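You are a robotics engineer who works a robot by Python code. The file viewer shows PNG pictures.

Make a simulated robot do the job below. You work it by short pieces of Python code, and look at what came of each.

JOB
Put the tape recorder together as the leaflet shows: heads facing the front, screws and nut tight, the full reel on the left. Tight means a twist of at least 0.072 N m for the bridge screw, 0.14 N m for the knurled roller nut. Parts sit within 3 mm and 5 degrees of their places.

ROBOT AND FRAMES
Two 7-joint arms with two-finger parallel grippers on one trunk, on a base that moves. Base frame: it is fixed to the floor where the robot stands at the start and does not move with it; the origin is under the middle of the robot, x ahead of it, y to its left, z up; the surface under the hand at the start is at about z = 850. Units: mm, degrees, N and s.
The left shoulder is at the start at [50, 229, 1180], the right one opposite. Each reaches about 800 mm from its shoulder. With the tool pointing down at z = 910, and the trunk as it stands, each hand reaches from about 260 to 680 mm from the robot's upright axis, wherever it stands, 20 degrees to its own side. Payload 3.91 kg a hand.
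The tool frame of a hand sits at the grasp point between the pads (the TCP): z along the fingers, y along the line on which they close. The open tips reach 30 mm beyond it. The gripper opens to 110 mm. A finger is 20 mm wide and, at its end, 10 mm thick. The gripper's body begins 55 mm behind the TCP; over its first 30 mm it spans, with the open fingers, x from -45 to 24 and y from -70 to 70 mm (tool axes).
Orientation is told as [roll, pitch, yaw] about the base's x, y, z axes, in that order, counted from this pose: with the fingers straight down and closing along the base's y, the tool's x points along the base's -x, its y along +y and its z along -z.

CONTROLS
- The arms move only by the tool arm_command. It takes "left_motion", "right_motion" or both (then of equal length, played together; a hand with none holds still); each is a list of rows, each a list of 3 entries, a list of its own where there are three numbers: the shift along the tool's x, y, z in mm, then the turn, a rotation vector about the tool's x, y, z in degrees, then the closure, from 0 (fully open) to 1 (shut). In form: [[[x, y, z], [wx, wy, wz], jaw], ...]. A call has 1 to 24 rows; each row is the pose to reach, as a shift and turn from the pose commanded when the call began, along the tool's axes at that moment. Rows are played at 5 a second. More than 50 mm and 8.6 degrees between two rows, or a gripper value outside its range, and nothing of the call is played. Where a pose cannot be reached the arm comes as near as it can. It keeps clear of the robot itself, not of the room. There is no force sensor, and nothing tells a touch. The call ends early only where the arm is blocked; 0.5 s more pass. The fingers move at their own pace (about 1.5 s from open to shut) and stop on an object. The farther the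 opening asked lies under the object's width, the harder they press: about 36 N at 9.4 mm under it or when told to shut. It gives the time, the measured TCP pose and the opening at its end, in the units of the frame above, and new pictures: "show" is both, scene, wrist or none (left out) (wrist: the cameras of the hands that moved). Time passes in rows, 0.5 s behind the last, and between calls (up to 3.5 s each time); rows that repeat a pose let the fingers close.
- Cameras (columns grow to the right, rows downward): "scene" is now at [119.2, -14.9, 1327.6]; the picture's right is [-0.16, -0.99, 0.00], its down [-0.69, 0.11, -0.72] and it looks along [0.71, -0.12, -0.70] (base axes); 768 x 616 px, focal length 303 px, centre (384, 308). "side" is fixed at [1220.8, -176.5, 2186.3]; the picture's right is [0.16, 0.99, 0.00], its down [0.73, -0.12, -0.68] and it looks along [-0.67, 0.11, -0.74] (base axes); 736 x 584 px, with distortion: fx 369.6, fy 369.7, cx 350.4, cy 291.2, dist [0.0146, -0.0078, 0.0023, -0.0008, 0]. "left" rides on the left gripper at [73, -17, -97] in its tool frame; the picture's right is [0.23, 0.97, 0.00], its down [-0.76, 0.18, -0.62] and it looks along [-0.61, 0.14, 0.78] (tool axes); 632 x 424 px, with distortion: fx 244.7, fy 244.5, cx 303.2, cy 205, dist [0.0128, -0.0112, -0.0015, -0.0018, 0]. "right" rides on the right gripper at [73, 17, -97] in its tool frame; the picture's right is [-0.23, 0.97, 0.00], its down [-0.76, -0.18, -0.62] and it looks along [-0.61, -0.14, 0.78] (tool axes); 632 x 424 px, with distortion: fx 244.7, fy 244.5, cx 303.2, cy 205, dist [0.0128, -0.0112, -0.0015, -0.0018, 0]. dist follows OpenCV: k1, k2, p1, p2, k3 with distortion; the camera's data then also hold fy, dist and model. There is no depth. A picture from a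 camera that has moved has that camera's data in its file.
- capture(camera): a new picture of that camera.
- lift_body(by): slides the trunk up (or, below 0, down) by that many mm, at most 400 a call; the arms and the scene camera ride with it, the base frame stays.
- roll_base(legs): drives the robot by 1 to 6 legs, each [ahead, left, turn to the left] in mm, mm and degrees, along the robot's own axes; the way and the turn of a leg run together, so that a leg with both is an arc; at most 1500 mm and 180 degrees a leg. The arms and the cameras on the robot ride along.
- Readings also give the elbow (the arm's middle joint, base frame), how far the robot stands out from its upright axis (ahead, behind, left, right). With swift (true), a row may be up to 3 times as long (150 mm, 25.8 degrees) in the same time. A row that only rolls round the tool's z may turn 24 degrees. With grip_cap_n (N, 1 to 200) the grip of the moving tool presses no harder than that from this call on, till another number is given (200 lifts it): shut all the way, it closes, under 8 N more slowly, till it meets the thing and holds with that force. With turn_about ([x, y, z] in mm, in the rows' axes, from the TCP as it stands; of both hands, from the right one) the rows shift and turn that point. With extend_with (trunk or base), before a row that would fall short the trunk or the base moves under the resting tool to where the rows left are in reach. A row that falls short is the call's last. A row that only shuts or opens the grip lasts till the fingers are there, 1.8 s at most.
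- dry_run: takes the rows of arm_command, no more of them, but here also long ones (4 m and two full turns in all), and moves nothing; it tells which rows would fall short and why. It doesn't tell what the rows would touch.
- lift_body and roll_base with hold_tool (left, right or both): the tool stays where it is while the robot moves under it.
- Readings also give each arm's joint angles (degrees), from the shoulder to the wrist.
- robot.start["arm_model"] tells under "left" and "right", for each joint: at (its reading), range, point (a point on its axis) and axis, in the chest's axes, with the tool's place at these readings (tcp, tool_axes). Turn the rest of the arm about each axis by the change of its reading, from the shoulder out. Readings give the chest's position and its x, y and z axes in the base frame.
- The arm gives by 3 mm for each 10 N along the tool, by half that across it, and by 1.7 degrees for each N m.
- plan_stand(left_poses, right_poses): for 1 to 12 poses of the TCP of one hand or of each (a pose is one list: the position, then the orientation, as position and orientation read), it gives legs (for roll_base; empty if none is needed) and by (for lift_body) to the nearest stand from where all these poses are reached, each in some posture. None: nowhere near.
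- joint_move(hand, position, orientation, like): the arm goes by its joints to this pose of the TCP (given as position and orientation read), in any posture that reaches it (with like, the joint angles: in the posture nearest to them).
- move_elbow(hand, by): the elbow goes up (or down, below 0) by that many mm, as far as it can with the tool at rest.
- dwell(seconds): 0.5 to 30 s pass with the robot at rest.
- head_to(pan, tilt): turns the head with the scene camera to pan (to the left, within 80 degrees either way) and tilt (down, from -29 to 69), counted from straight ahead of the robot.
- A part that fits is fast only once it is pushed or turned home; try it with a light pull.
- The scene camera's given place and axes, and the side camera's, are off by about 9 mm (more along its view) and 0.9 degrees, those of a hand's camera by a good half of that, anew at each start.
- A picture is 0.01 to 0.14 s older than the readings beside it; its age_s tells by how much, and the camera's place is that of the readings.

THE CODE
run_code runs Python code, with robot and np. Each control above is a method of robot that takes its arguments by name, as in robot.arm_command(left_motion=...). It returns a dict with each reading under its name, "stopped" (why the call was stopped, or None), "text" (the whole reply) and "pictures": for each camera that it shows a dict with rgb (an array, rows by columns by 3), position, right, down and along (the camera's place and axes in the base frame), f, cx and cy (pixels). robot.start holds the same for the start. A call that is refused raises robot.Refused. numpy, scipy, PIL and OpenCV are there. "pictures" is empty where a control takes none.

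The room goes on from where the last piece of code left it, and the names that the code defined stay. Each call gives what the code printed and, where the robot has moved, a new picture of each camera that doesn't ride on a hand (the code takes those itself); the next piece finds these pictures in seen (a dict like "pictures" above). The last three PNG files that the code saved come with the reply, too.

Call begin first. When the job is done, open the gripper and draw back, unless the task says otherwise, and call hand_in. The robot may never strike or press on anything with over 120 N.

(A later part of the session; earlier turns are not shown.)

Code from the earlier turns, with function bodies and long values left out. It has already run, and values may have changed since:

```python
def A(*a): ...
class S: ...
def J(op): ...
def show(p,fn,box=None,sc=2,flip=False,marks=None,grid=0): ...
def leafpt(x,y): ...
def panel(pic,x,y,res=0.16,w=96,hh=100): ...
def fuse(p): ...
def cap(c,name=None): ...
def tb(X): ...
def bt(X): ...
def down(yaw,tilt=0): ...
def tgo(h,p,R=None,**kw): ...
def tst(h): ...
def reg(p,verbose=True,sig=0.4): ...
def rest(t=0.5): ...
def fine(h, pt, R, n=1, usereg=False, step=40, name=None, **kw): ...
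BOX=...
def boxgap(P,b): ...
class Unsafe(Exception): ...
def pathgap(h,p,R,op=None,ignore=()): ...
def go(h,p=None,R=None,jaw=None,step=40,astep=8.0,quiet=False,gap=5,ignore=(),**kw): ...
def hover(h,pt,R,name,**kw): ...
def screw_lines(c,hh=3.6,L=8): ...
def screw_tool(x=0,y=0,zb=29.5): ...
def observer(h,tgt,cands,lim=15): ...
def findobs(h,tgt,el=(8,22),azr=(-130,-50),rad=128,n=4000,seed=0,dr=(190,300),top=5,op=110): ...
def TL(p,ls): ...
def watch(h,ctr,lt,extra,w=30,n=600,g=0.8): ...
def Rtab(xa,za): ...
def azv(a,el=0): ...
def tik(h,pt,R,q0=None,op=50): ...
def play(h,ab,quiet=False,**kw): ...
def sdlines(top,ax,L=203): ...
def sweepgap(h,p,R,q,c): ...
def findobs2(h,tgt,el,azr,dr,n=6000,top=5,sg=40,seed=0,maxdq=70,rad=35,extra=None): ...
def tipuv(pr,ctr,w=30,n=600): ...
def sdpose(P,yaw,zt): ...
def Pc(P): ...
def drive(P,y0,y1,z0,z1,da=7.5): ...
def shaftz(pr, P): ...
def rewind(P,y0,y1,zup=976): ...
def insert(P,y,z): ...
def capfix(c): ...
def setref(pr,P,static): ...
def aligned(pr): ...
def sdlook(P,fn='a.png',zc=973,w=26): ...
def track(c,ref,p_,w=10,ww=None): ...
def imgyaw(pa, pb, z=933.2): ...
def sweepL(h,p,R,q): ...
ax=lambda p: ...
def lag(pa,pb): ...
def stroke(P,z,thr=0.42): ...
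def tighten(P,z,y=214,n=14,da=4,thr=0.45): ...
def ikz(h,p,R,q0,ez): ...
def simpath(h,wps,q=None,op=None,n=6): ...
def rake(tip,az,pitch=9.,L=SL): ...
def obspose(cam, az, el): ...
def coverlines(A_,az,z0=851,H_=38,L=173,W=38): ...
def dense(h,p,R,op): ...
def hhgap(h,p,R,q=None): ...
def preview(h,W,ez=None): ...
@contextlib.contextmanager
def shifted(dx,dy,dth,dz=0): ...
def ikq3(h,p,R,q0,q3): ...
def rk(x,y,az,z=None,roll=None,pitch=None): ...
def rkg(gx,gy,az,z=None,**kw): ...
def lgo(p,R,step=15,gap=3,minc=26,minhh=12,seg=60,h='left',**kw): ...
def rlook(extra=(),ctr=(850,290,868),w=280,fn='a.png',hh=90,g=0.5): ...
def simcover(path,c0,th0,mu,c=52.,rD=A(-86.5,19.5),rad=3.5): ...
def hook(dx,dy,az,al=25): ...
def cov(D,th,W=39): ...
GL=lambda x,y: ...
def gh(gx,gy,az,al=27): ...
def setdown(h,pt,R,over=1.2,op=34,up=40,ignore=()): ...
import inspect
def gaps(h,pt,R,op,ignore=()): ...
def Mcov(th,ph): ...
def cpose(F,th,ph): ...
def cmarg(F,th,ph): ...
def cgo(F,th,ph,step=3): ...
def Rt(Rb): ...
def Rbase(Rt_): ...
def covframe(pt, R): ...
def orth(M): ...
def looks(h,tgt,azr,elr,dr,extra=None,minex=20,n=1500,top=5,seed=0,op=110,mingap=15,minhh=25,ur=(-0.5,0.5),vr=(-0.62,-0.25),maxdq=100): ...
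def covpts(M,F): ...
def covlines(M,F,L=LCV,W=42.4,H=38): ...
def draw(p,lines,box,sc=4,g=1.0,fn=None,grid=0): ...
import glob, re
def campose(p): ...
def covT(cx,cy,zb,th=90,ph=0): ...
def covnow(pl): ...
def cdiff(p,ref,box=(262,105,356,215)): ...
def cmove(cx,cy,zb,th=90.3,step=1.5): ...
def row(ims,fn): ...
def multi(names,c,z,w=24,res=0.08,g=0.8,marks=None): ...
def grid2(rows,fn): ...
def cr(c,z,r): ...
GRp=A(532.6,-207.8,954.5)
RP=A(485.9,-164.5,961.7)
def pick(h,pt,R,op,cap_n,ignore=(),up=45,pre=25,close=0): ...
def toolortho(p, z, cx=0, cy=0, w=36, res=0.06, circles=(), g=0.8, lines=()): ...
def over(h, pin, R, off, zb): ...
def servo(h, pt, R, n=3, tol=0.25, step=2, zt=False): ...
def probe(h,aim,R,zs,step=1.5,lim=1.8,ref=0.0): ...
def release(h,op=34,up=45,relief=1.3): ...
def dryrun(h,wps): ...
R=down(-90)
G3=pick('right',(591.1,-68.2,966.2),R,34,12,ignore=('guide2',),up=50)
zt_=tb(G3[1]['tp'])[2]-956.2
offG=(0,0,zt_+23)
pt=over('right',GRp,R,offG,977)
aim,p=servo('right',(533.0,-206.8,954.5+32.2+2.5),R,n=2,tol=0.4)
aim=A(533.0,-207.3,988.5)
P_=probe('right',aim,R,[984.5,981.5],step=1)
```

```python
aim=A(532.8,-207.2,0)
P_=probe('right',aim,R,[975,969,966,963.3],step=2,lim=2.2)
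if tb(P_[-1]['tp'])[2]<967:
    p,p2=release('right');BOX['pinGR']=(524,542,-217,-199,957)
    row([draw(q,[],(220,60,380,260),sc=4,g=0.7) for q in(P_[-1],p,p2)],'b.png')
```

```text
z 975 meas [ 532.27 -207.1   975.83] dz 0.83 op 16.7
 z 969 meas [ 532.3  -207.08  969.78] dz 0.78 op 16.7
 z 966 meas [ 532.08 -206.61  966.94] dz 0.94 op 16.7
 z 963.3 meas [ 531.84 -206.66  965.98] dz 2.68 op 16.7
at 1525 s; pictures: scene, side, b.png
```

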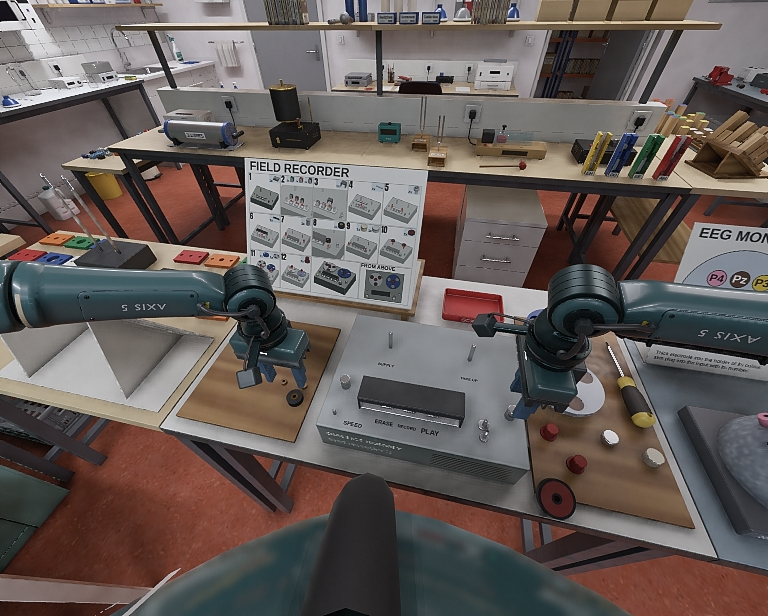

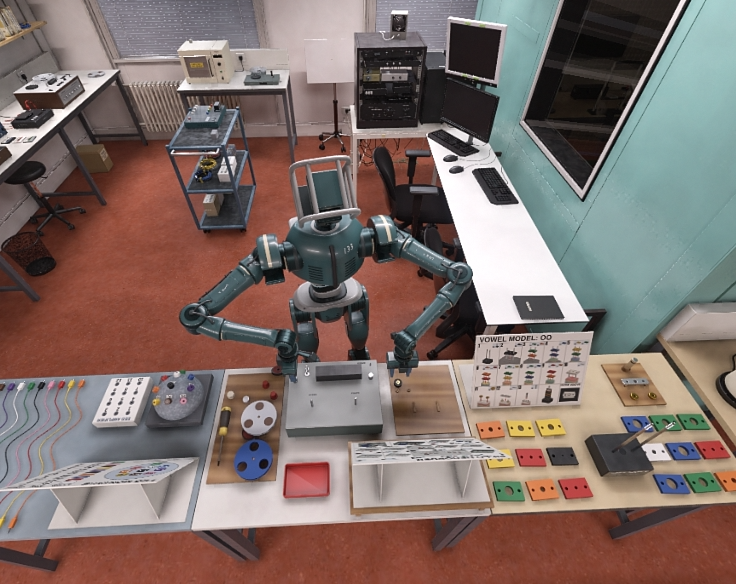

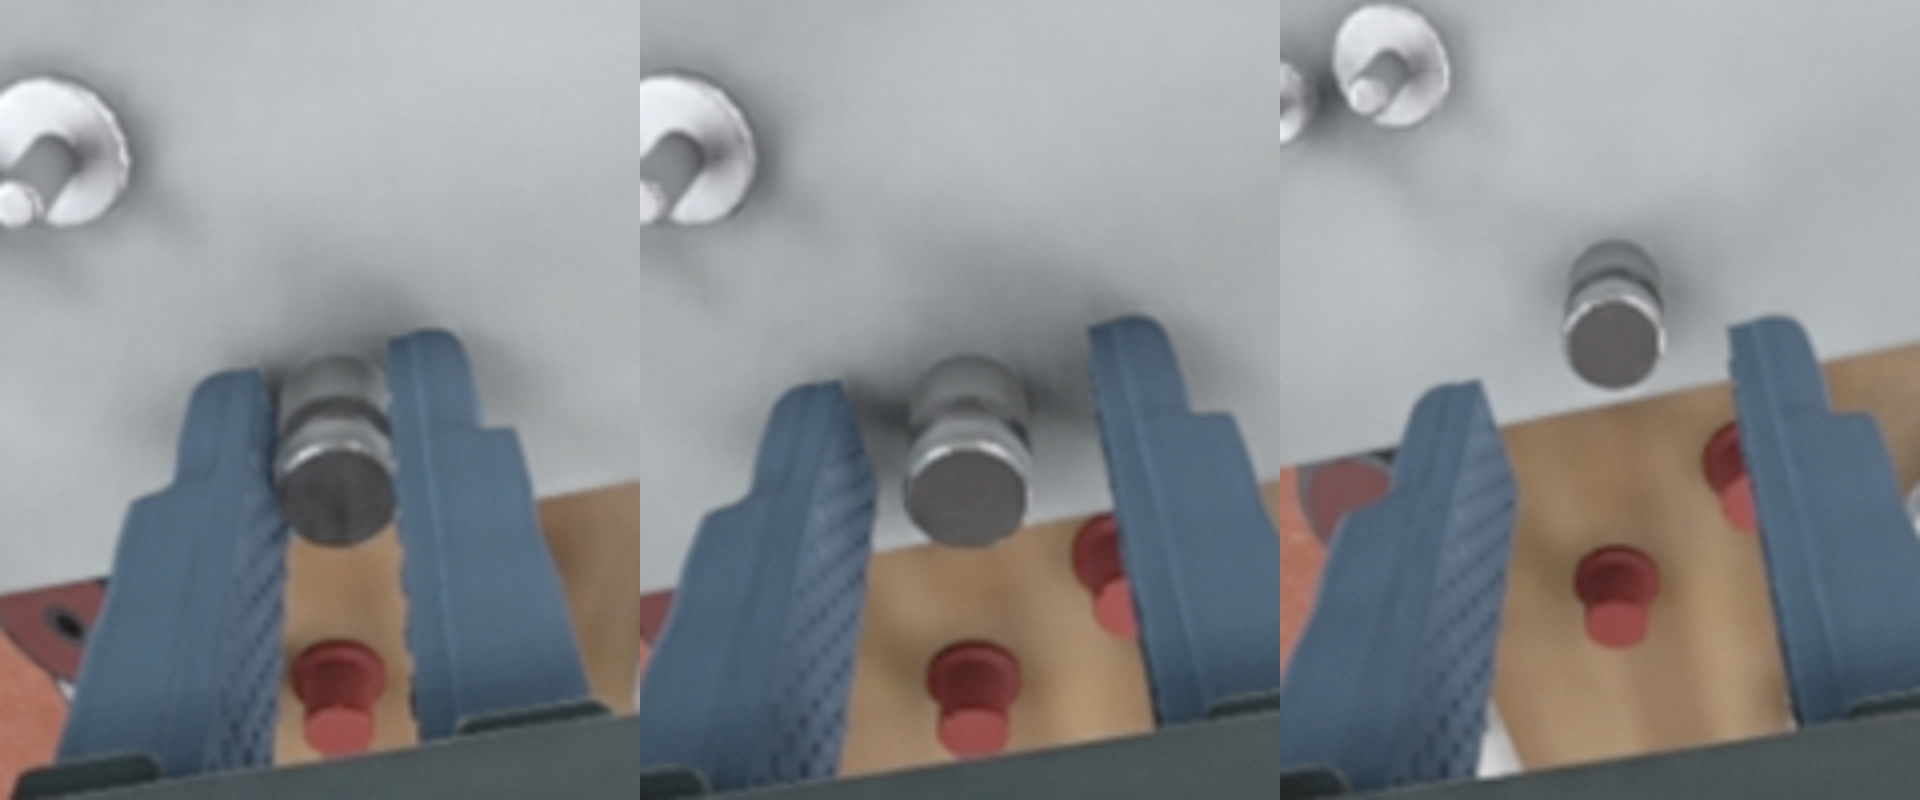

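```python
lgo(bt(A(560,-330,1070)),down(-150),step=25,h='right',jaw=J(50))
RL=pick('left',(522.8,188.6,890),down(0),50,12,ignore=('roller',))
del BOX['roller']
zt_=tb(RL[1]['tp'])[2]-870;print(zt_)
row([toolortho(p,zt_,w=50,res=0.1,circles=[(0,0,15.5),(0,0,3)]) for p in RL],'a.png');draw(RL[2],[],(230,60,390,260),sc=4,g=0.7,fn='b.png')
```

```text
fine err [-1.18 -0.08 -2.04] [0.02 0.03 0.3 ] 
 fine err [-0.18  0.1   0.21] [-0.01 -0.   -0.25] 
at [522.9 189.  890.3]
op 31.0 [522.9 189.  890.4]
op 31.0
20.361870011339306
at 1538 s; pictures: scene, side, a.png, b.png
```

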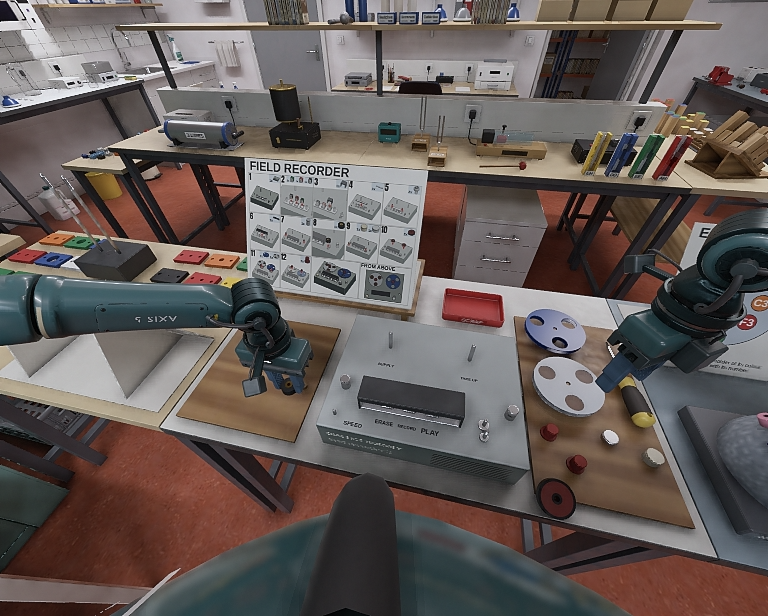

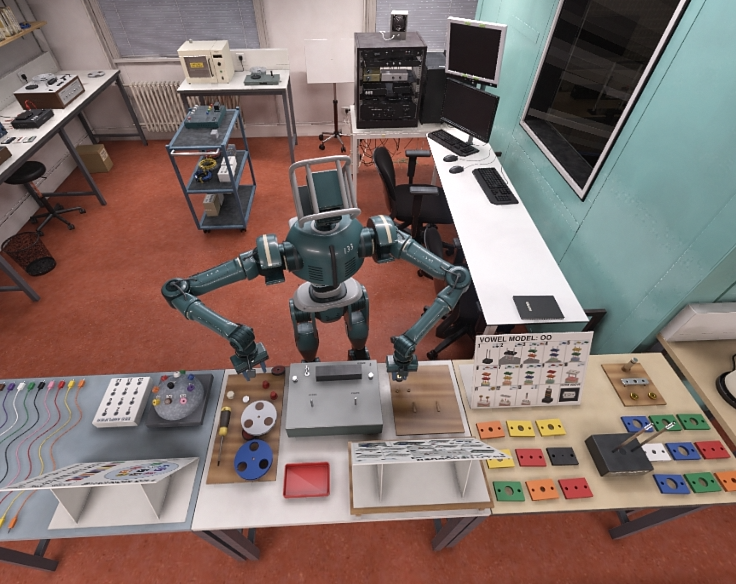

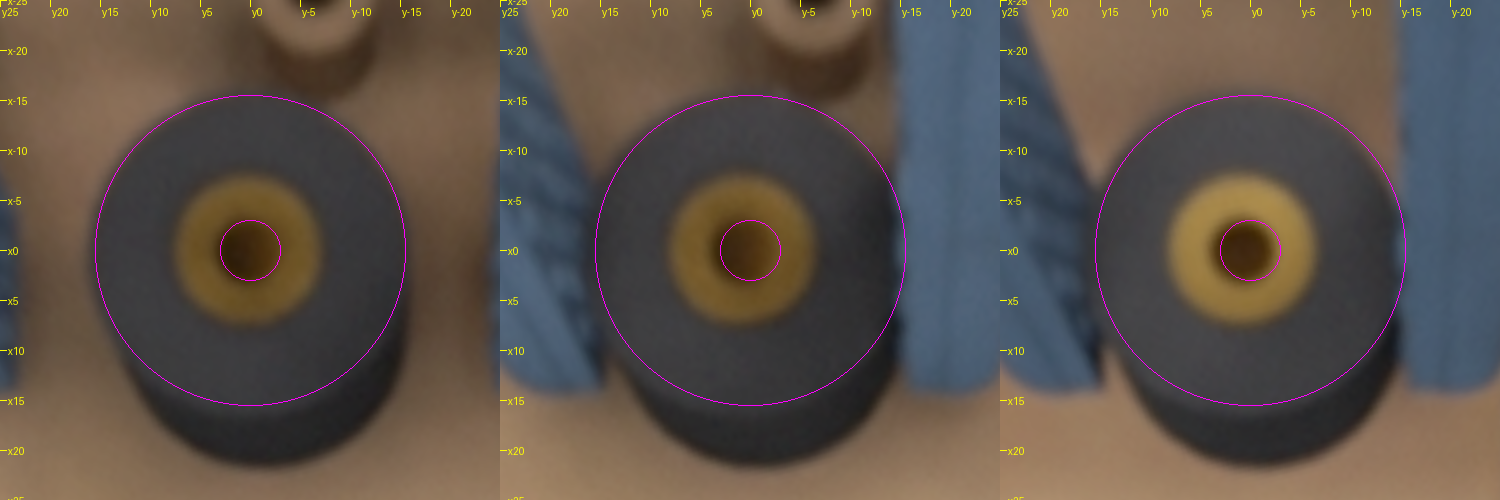

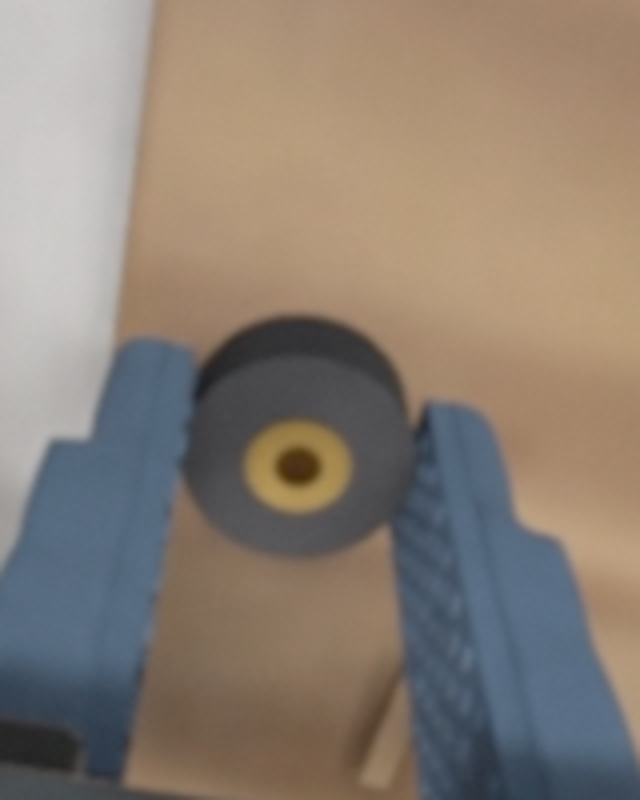

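```python
lgo(bt(A(530,185,1030)),down(0),step=20)
R=down(90)
lgo(bt(A(590,-70,1030)),R,step=25)
pa,pb=setdown('left',(590,-70,933.2+33),R,over=1.8,op=50,up=55)
print(tb(pa['tp']))
BOX['roller']=(574,606,-86,-54,948)
lgo(bt(A(560,120,1060)),down(40),step=25)
lgo(bt(A(560,230,1060)),down(20),step=25)
R=down(-180)
lgo(bt(A(590,-70,1020)),R,step=25,h='right');rest();tst('right')
p=cap('right','rl_d');print(reg(p))
row(multi([p],(590,-70),946.5,w=50,marks=[cr((590,-70),946.5,15.5),cr((590,-70),946.5,3)]),'a.png');show(p,'b.png',sc=2)
```

```text
fine err [-0.51  0.07  0.41] [-0.2   0.12 -0.25] 
 fine err [ 0.09 -0.21  0.55] [0.28 0.1  0.31] 
down err [0.1  0.52 0.06]
[590.1  -69.48 966.26]
right table p [ 590.27  -70.58 1021.3 ] aim [ 590.  -70. 1020.] yaw 180.2 rp [0.  0.1] op 49.6 q [  79   30  -90  100 -100   86   83] elb [ 533. -367. 1234.]
reg ['SUPPLY', 'TAKEUP'] shift [-0.31  0.66 -0.2 ] px 0.04
[-0.23  0.7  -0.2   0.    0.   -0.01]
at 1566 s; pictures: scene, side, a.png, b.png
```

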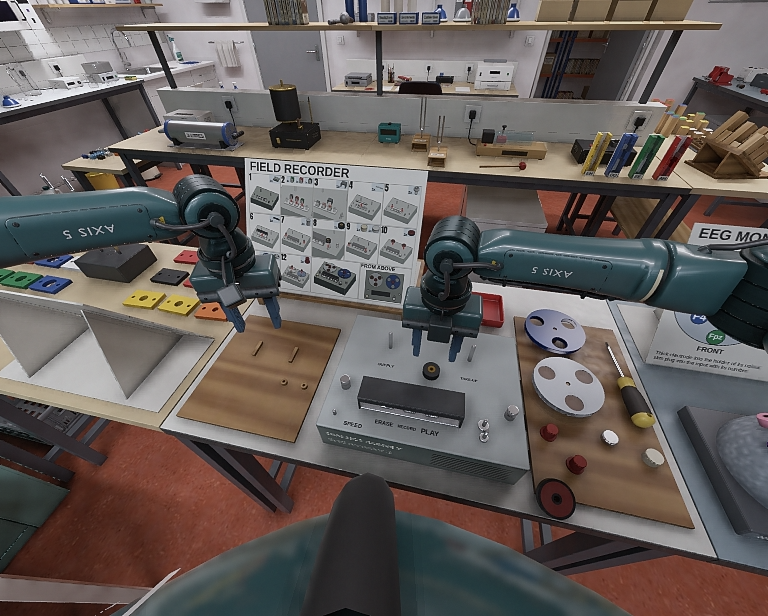

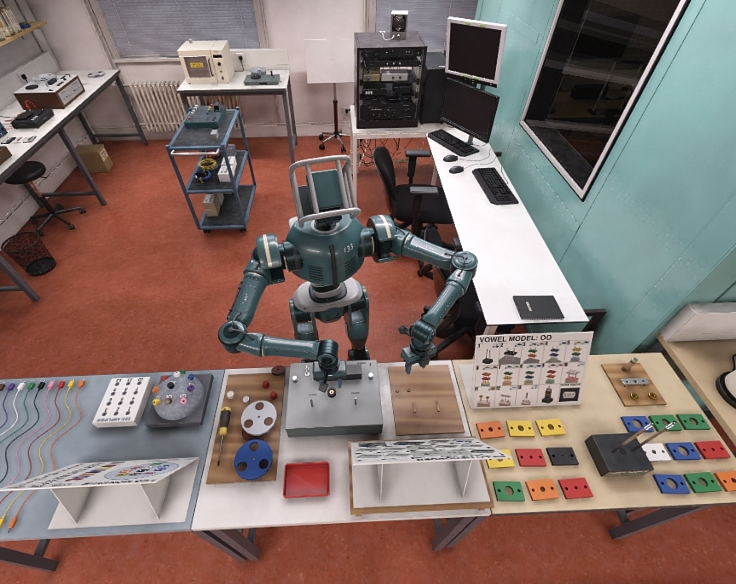

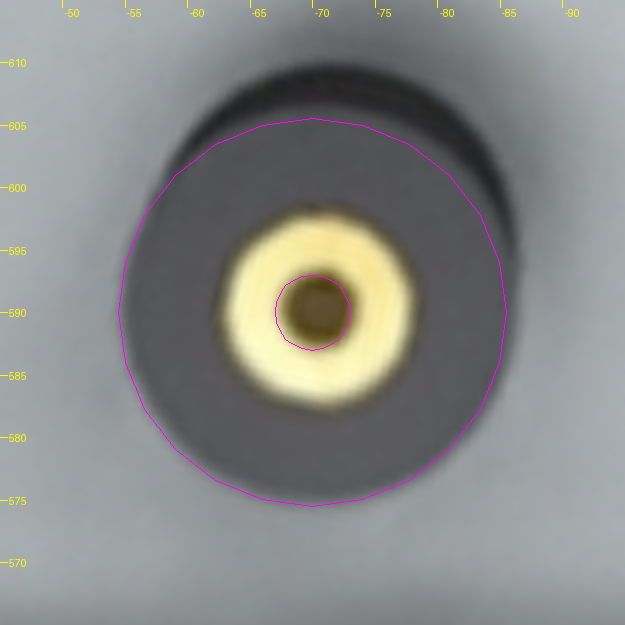

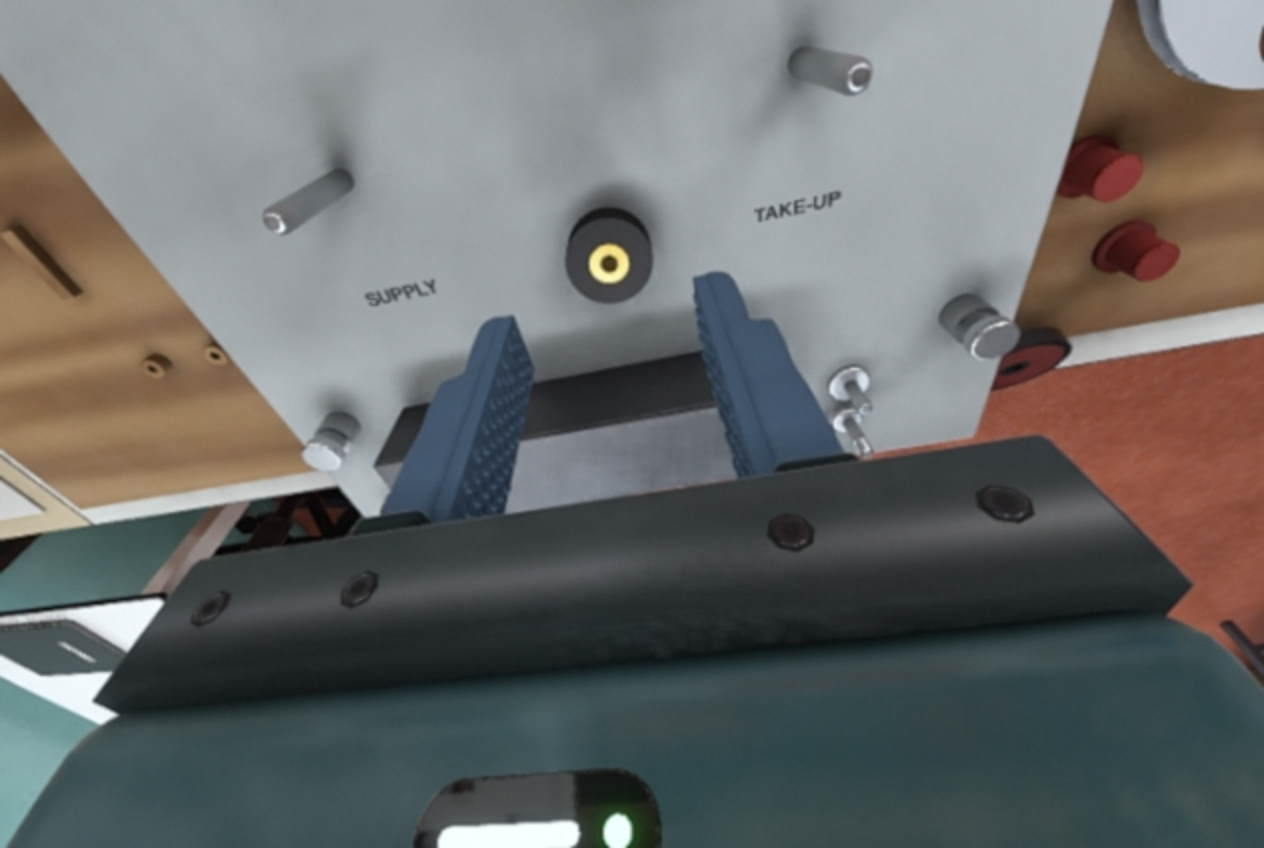

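```python
R=down(-150)
BOX['capst']=(498,516,-173,-156,955);BOX['rpin']=(483,489,-167.5,-161.5,962);BOX['bridge']=(494.5,538,-128.5,43.5,972)
print(gaps('right',A(485.9,-164.5,970),R,44),tik('right',A(485.9,-164.5,970),R))
RL=pick('right',(590.2,-70.6,966.2),R,50,12,ignore=('roller',),up=55)
del BOX['roller']
zt_=tb(RL[1]['tp'])[2]-946.5;print(zt_)
row([toolortho(p,zt_,w=40,res=0.08,circles=[(0,0,15.5),(0,0,3)]) for p in RL],'a.png')
offR=(0,0,tb(RL[1]['tp'])[2]-933.2)
pt=over('right',RP,R,offR,992);lgo(bt(pt),R,step=20,h='right');fine('right',pt,R,n=1,step=5);tst('right')
p=cap('right','rl_h');print(tb(p['tp']),pt)
row([toolortho(p,zt_,w=40,res=0.08,circles=[(0,0,15.5),(0,0,3)]),multi([p],RP,961.7,w=40,res=0.08,marks=[cr(RP,961.7,2.6)])[0]],'b.png')
```

```text
{'deck': 6.7, 'bridge': 16.2, 'pinGR': 11.9, 'capst': 5.6, 'rpin': 17.9} (array([  74.,   49., -100.,  128., -112.,   80.,   65.]), np.float64(0.01), array([ 491., -459., 1222.]), {})
 fine err [-0.77  0.47  1.49] [-0.08 -0.04 -0.12] 
 fine err [ 0.19 -0.62  0.16] [-0.12 -0.05 -0.1 ] 
at [590.  -70.5 966.2]
op 31.0 [590.2 -70.2 966.1]
op 31.0
19.562069645528027
 fine err [0.06 0.09 0.58] [-0.09 -0.06  0.37] 
 fine err [ 0.42 -0.96 -0.89] [ 0.44  0.03 -0.16] 
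right table p [ 486.46 -165.34 1023.8 ] aim [ 485.9  -164.5  1024.86] yaw -150.1 rp [-0.4  0.2] op 31.0 q [  78   51  -93  132 -104   86   64] elb [ 489. -466. 1242.]
[ 486.32 -165.46 1023.97] [ 485.9  -164.5  1024.86]
at 1582 s; pictures: scene, side, a.png, b.png
```

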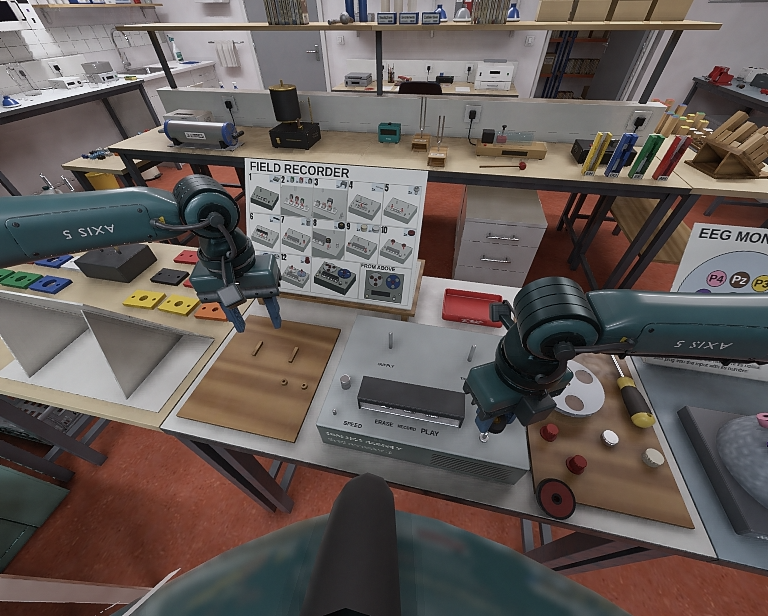

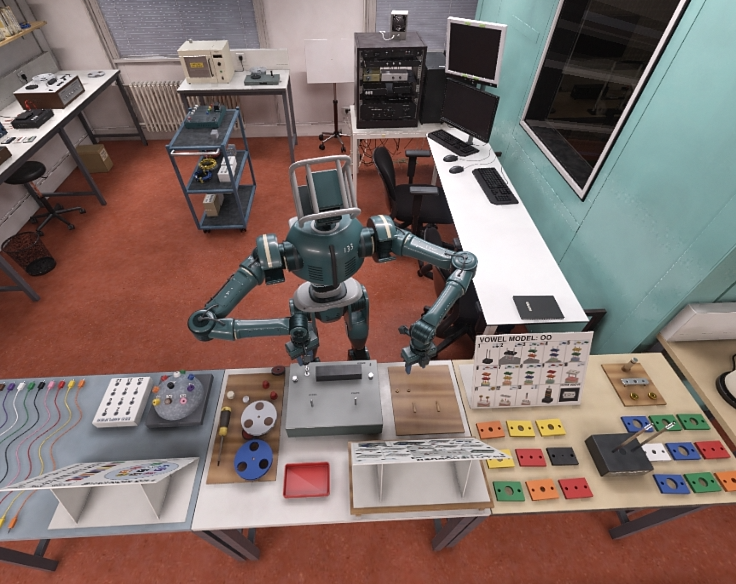

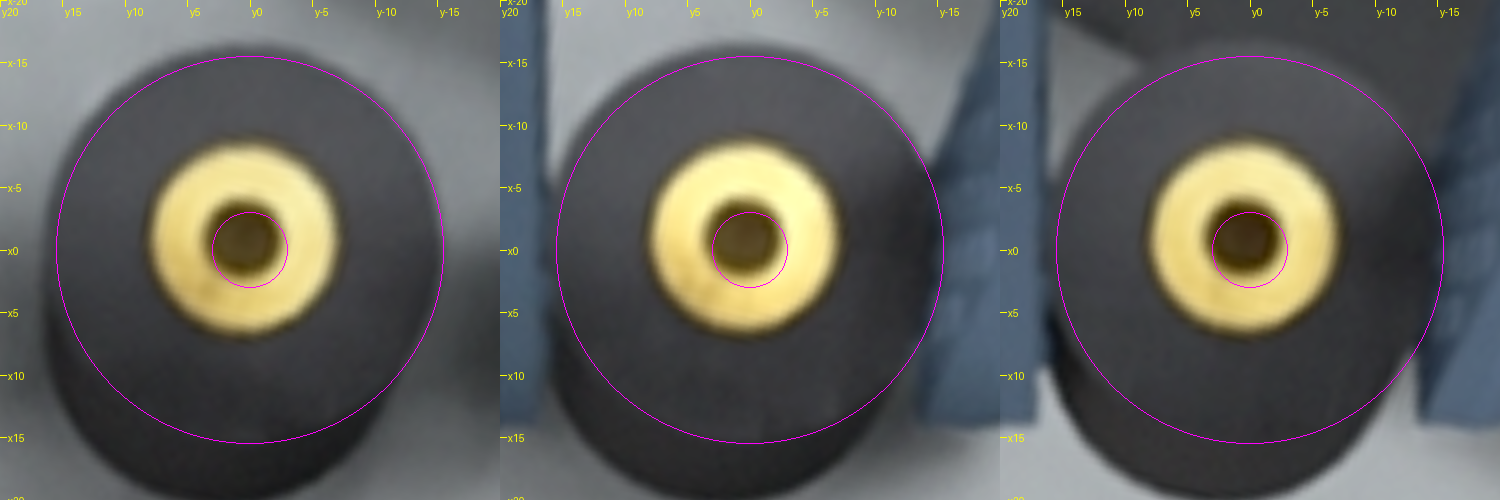

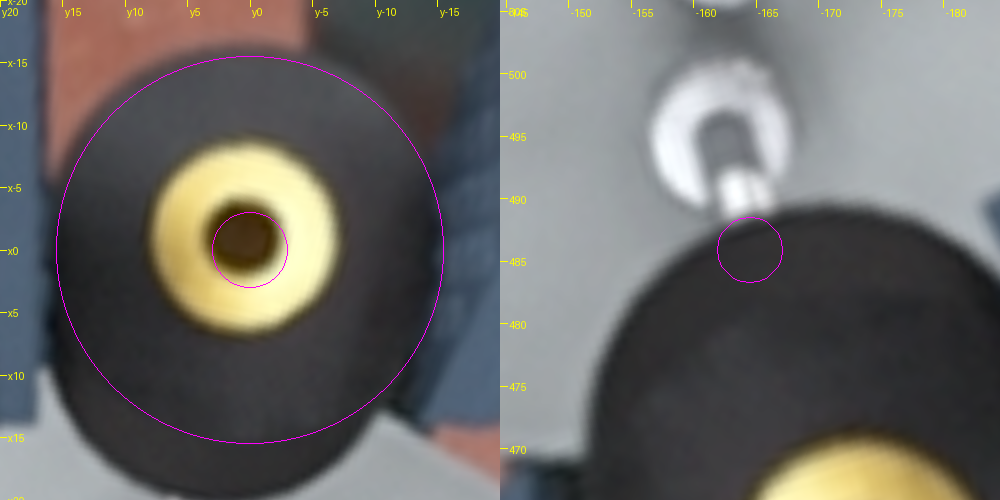

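```python
tgo('right',pt+Rt(R)@A(-12,0,0)-A(0,0,8),R,step=5,quiet=True,gap=None);rest()
p=cap('right','rl_h2');print(tb(p['tp']))
row([multi([p],RP,961.7,w=30,res=0.05,marks=[cr(RP,961.7,2.6)])[0]],'b.png')
```

```text
[ 475.99 -170.97 1015.76]
at 1583 s; pictures: scene, side, b.png
```

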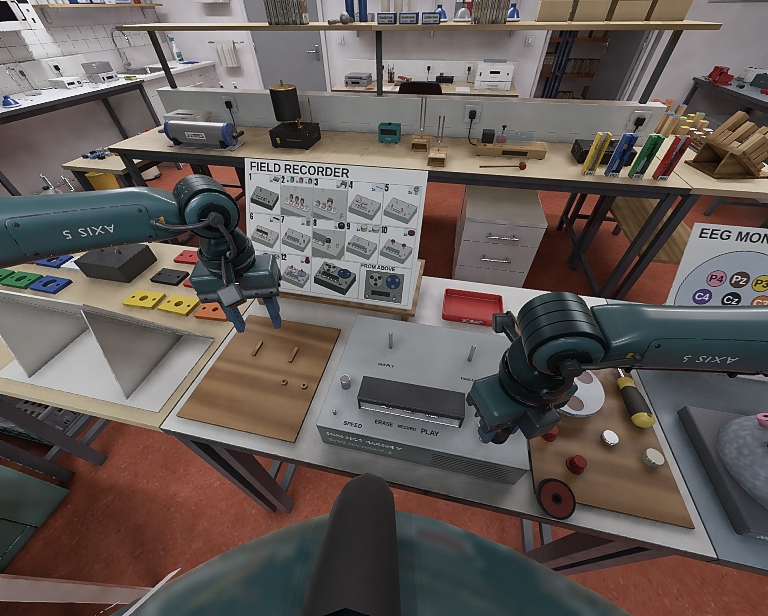

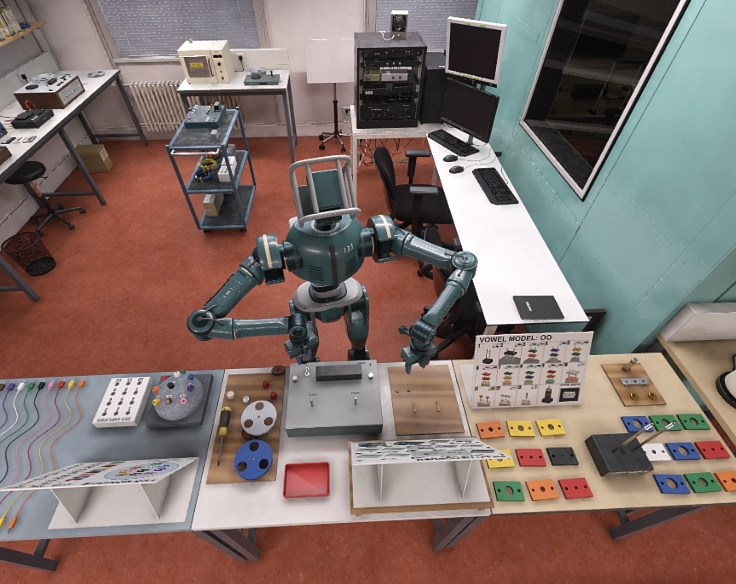

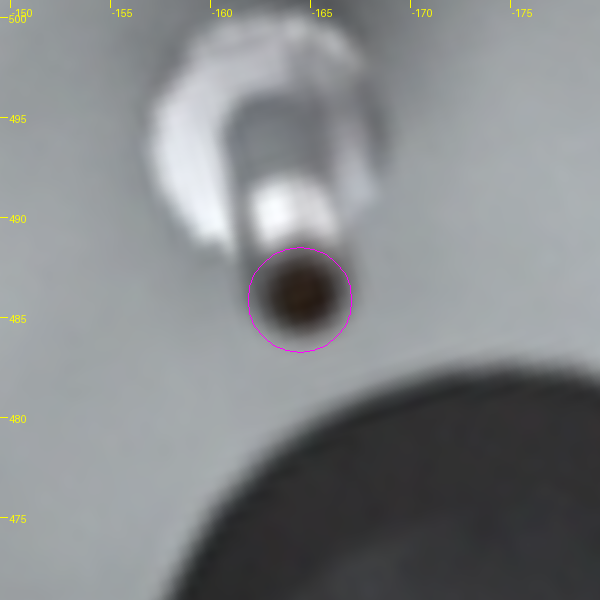

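```python
offR=(-0.8,0.5,32.9)
tgt=over('right',(486.1,-164.55),R,offR,961.7+2.5);print(tgt)
tgo('right',tgt+A(0,0,8),R,step=5,quiet=True,gap=None)
aim,p=servo('right',tgt,R,n=2,tol=0.45)
P_=probe('right',aim,R,[992,989,985],step=1,lim=2.0)
row([toolortho(q,19.56,w=40,res=0.1,circles=[(-1,0.55,3)]) for q in [p]+P_],'a.png')
```

```text
[ 486.54 -163.72  997.1 ]
servo [ 0.29 -0.26 -0.89] aim off [-0.55  0.55  0.  ]
 z 992 meas [ 485.35 -163.85  991.58] dz -0.42 op 31.0
 z 989 meas [ 485.97 -163.89  988.95] dz -0.05 op 31.0
 z 985 meas [ 486.77 -163.88  984.3 ] dz -0.7 op 31.0
at 1592 s; pictures: scene, side, a.png
```

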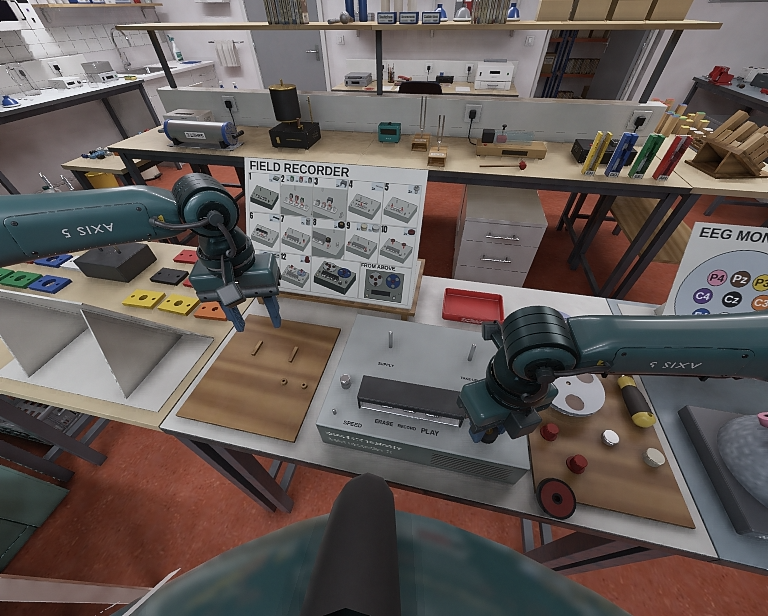

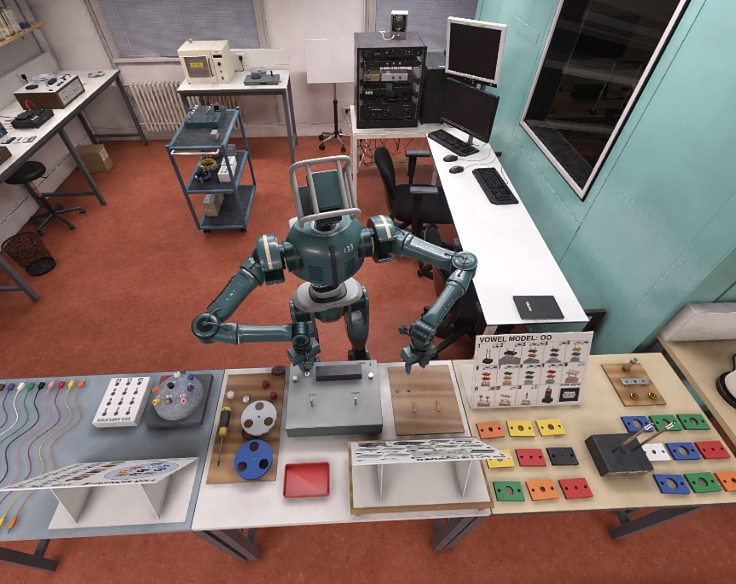

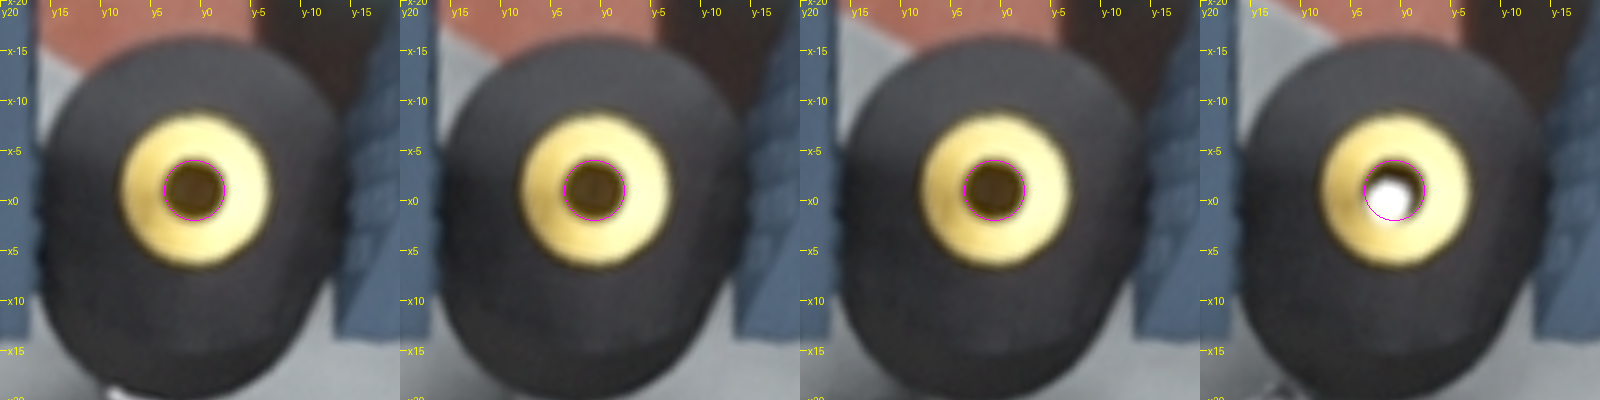

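```python
aim=A(486.3,-163.6,0)
P_=probe('right',aim,R,[980,975,972,969.5,967,965],step=1.5,lim=1.6)
row([toolortho(q,19.56,w=40,res=0.13,circles=[(-1,0.55,3)]) for q in P_],'a.png')
```

```text
z 980 meas [ 487.19 -164.18  979.58] dz -0.42 op 31.0
 z 975 meas [ 486.45 -164.82  973.48] dz -1.52 op 31.0
 z 972 meas [ 486.53 -164.16  972.64] dz 0.64 op 31.0
 z 969.5 meas [ 486.5  -164.06  972.41] dz 2.91 op 31.0
at 1597 s; pictures: scene, side, a.png
```

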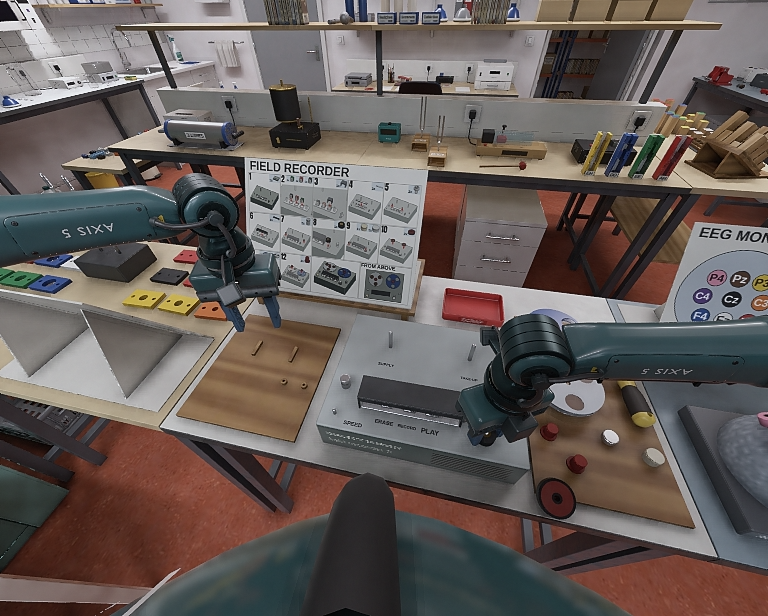

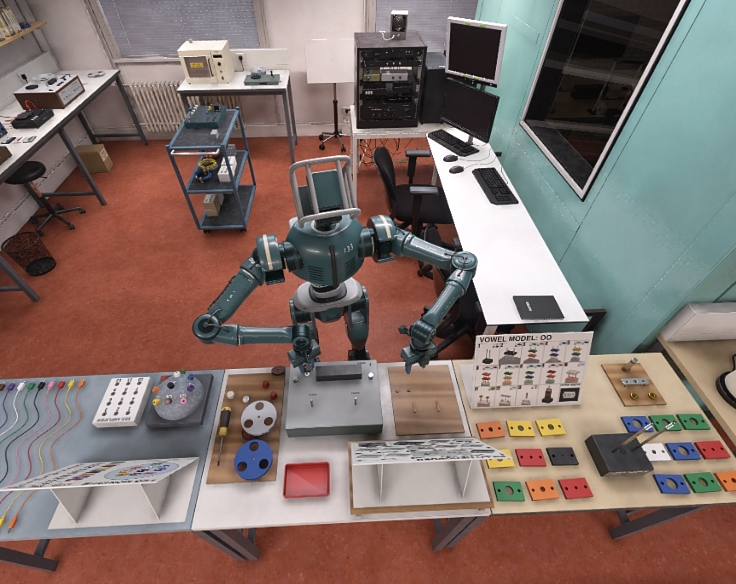

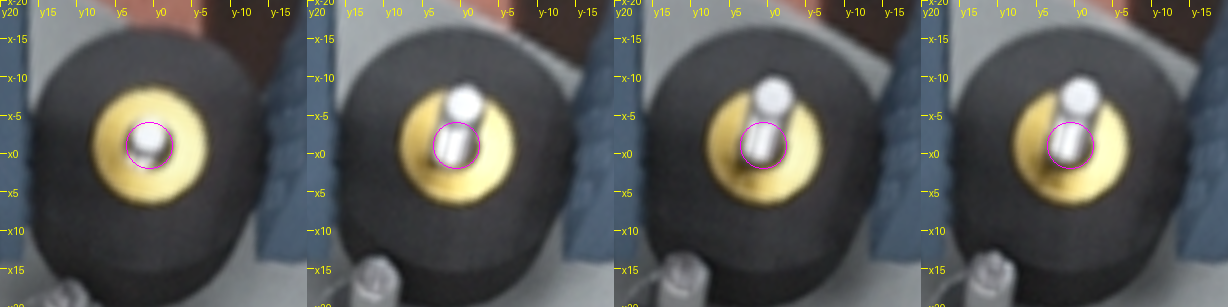

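```python
p,p2=release('right',op=42,up=60,relief=2.5);BOX['roller']=(470,502,-180.5,-148.5,953.5)
row([draw(q,[],(220,60,380,260),sc=4,g=0.7) for q in(p,p2)],'a.png')
lgo(bt(A(540,-300,1030)),down(-160),step=25,h='right')
lgo(bt(A(545,-430,960)),down(-170),step=20,h='right');rest();tst('right');p=cap('right','kn0');show(p,'b.png',sc=2)
```

```text
right table p [ 544.99 -430.21  959.5 ] aim [ 545. -430.  960.] yaw -169.9 rp [-0.2  0. ] op 41.8 q [  70   90  -96  115 -101   66   29] elb [ 319. -592. 1274.]
at 1608 s; pictures: scene, side, a.png, b.png
```

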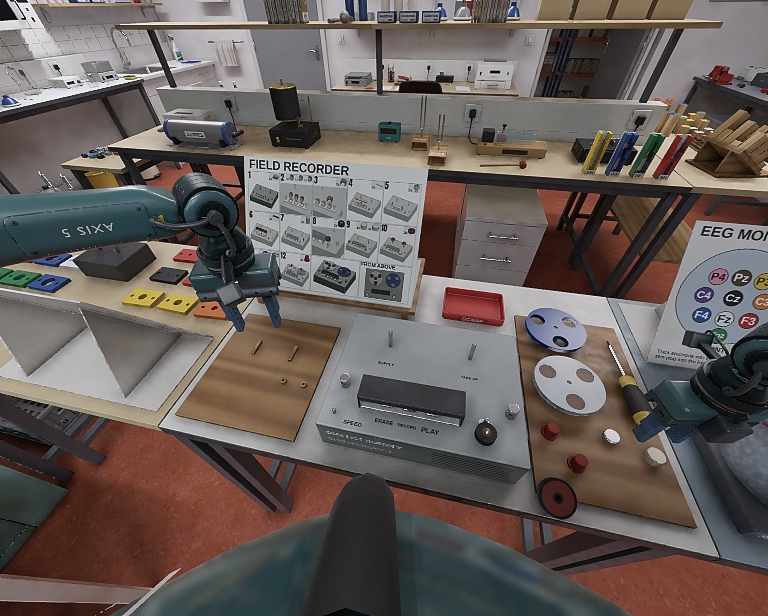

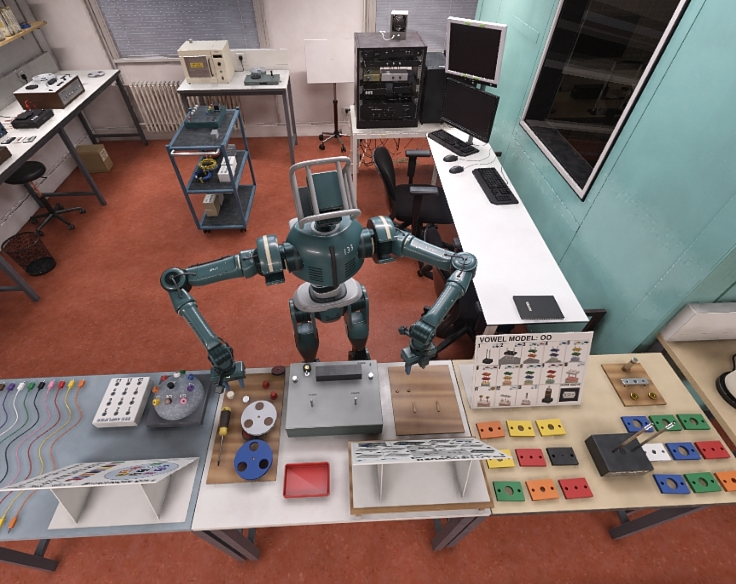

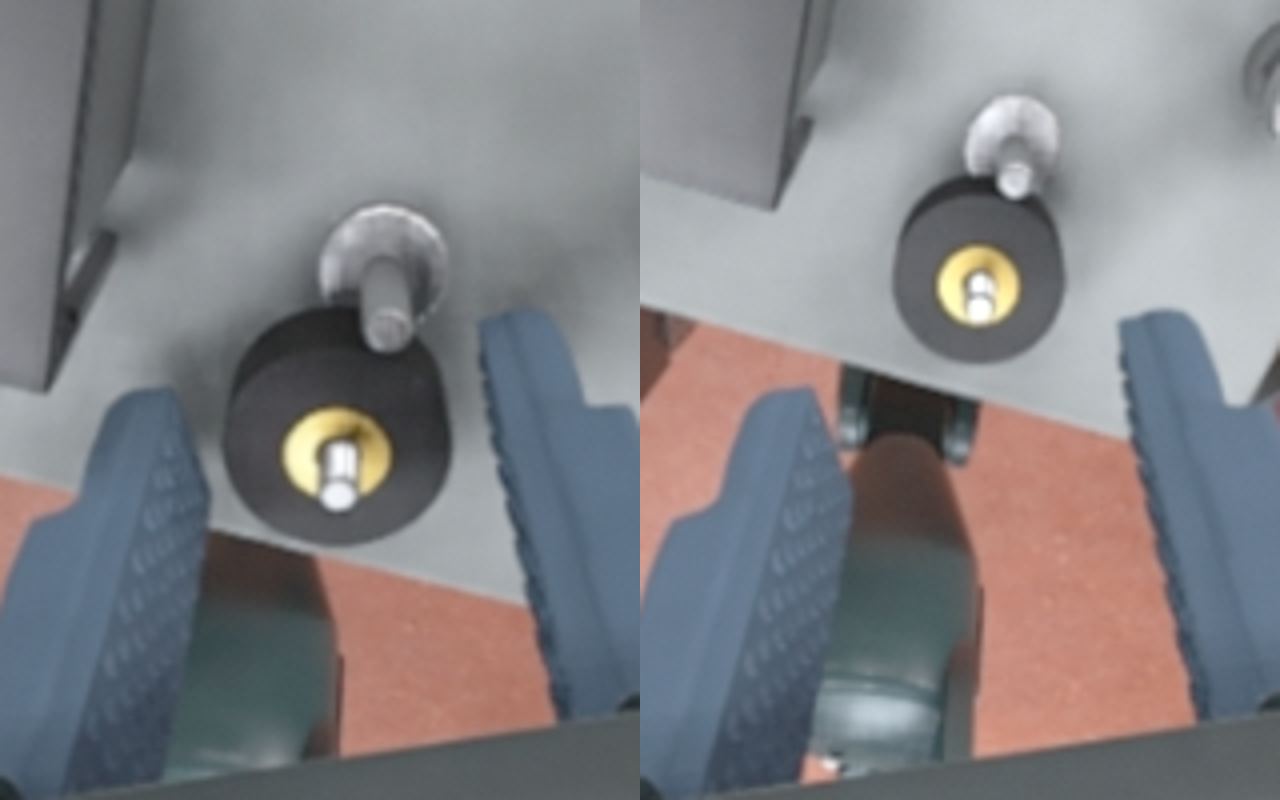

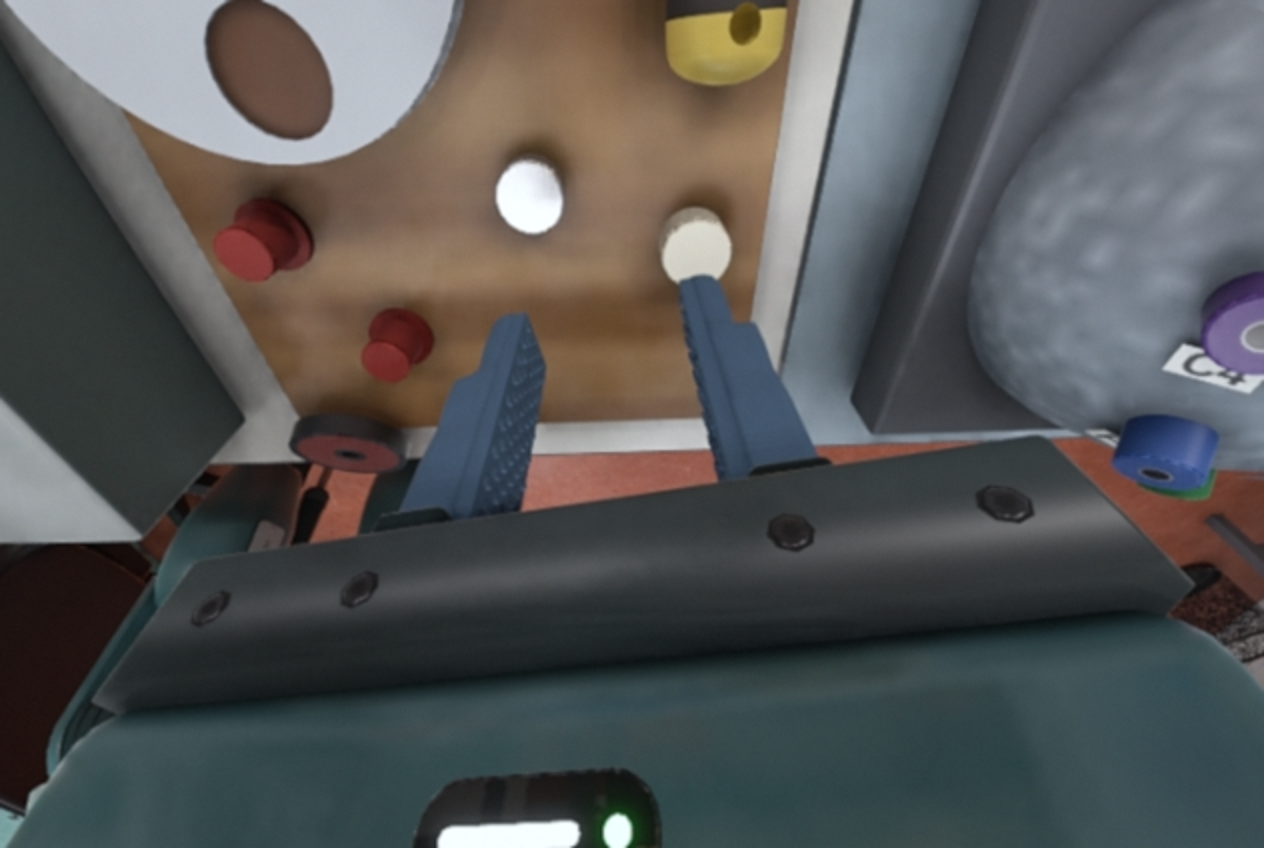

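```python
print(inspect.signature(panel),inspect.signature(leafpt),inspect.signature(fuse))
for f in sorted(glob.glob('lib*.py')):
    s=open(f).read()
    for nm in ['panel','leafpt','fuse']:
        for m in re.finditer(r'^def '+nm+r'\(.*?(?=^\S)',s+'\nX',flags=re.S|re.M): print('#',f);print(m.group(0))
print(sorted(glob.glob('*.png'))[:200])
lgo(bt(A(500,-440,950)),down(-170),step=20,h='right',jaw=J(70));rest();p=cap('right','kn1')
row([draw(S.pics[k],[],(0,0,632,300),sc=1.5) for k in ('kn1',)],'b.png')
```

```text
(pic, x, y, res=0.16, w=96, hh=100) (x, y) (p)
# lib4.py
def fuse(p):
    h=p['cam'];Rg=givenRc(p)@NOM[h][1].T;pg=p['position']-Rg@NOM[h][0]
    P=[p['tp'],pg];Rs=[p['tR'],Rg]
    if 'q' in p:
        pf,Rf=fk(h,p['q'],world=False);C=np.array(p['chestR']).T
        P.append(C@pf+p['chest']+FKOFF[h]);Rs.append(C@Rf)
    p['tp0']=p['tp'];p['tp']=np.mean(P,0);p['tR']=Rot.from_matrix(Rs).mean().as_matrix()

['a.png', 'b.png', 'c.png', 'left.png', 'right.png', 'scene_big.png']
at 1610 s; pictures: scene, side, b.png
```

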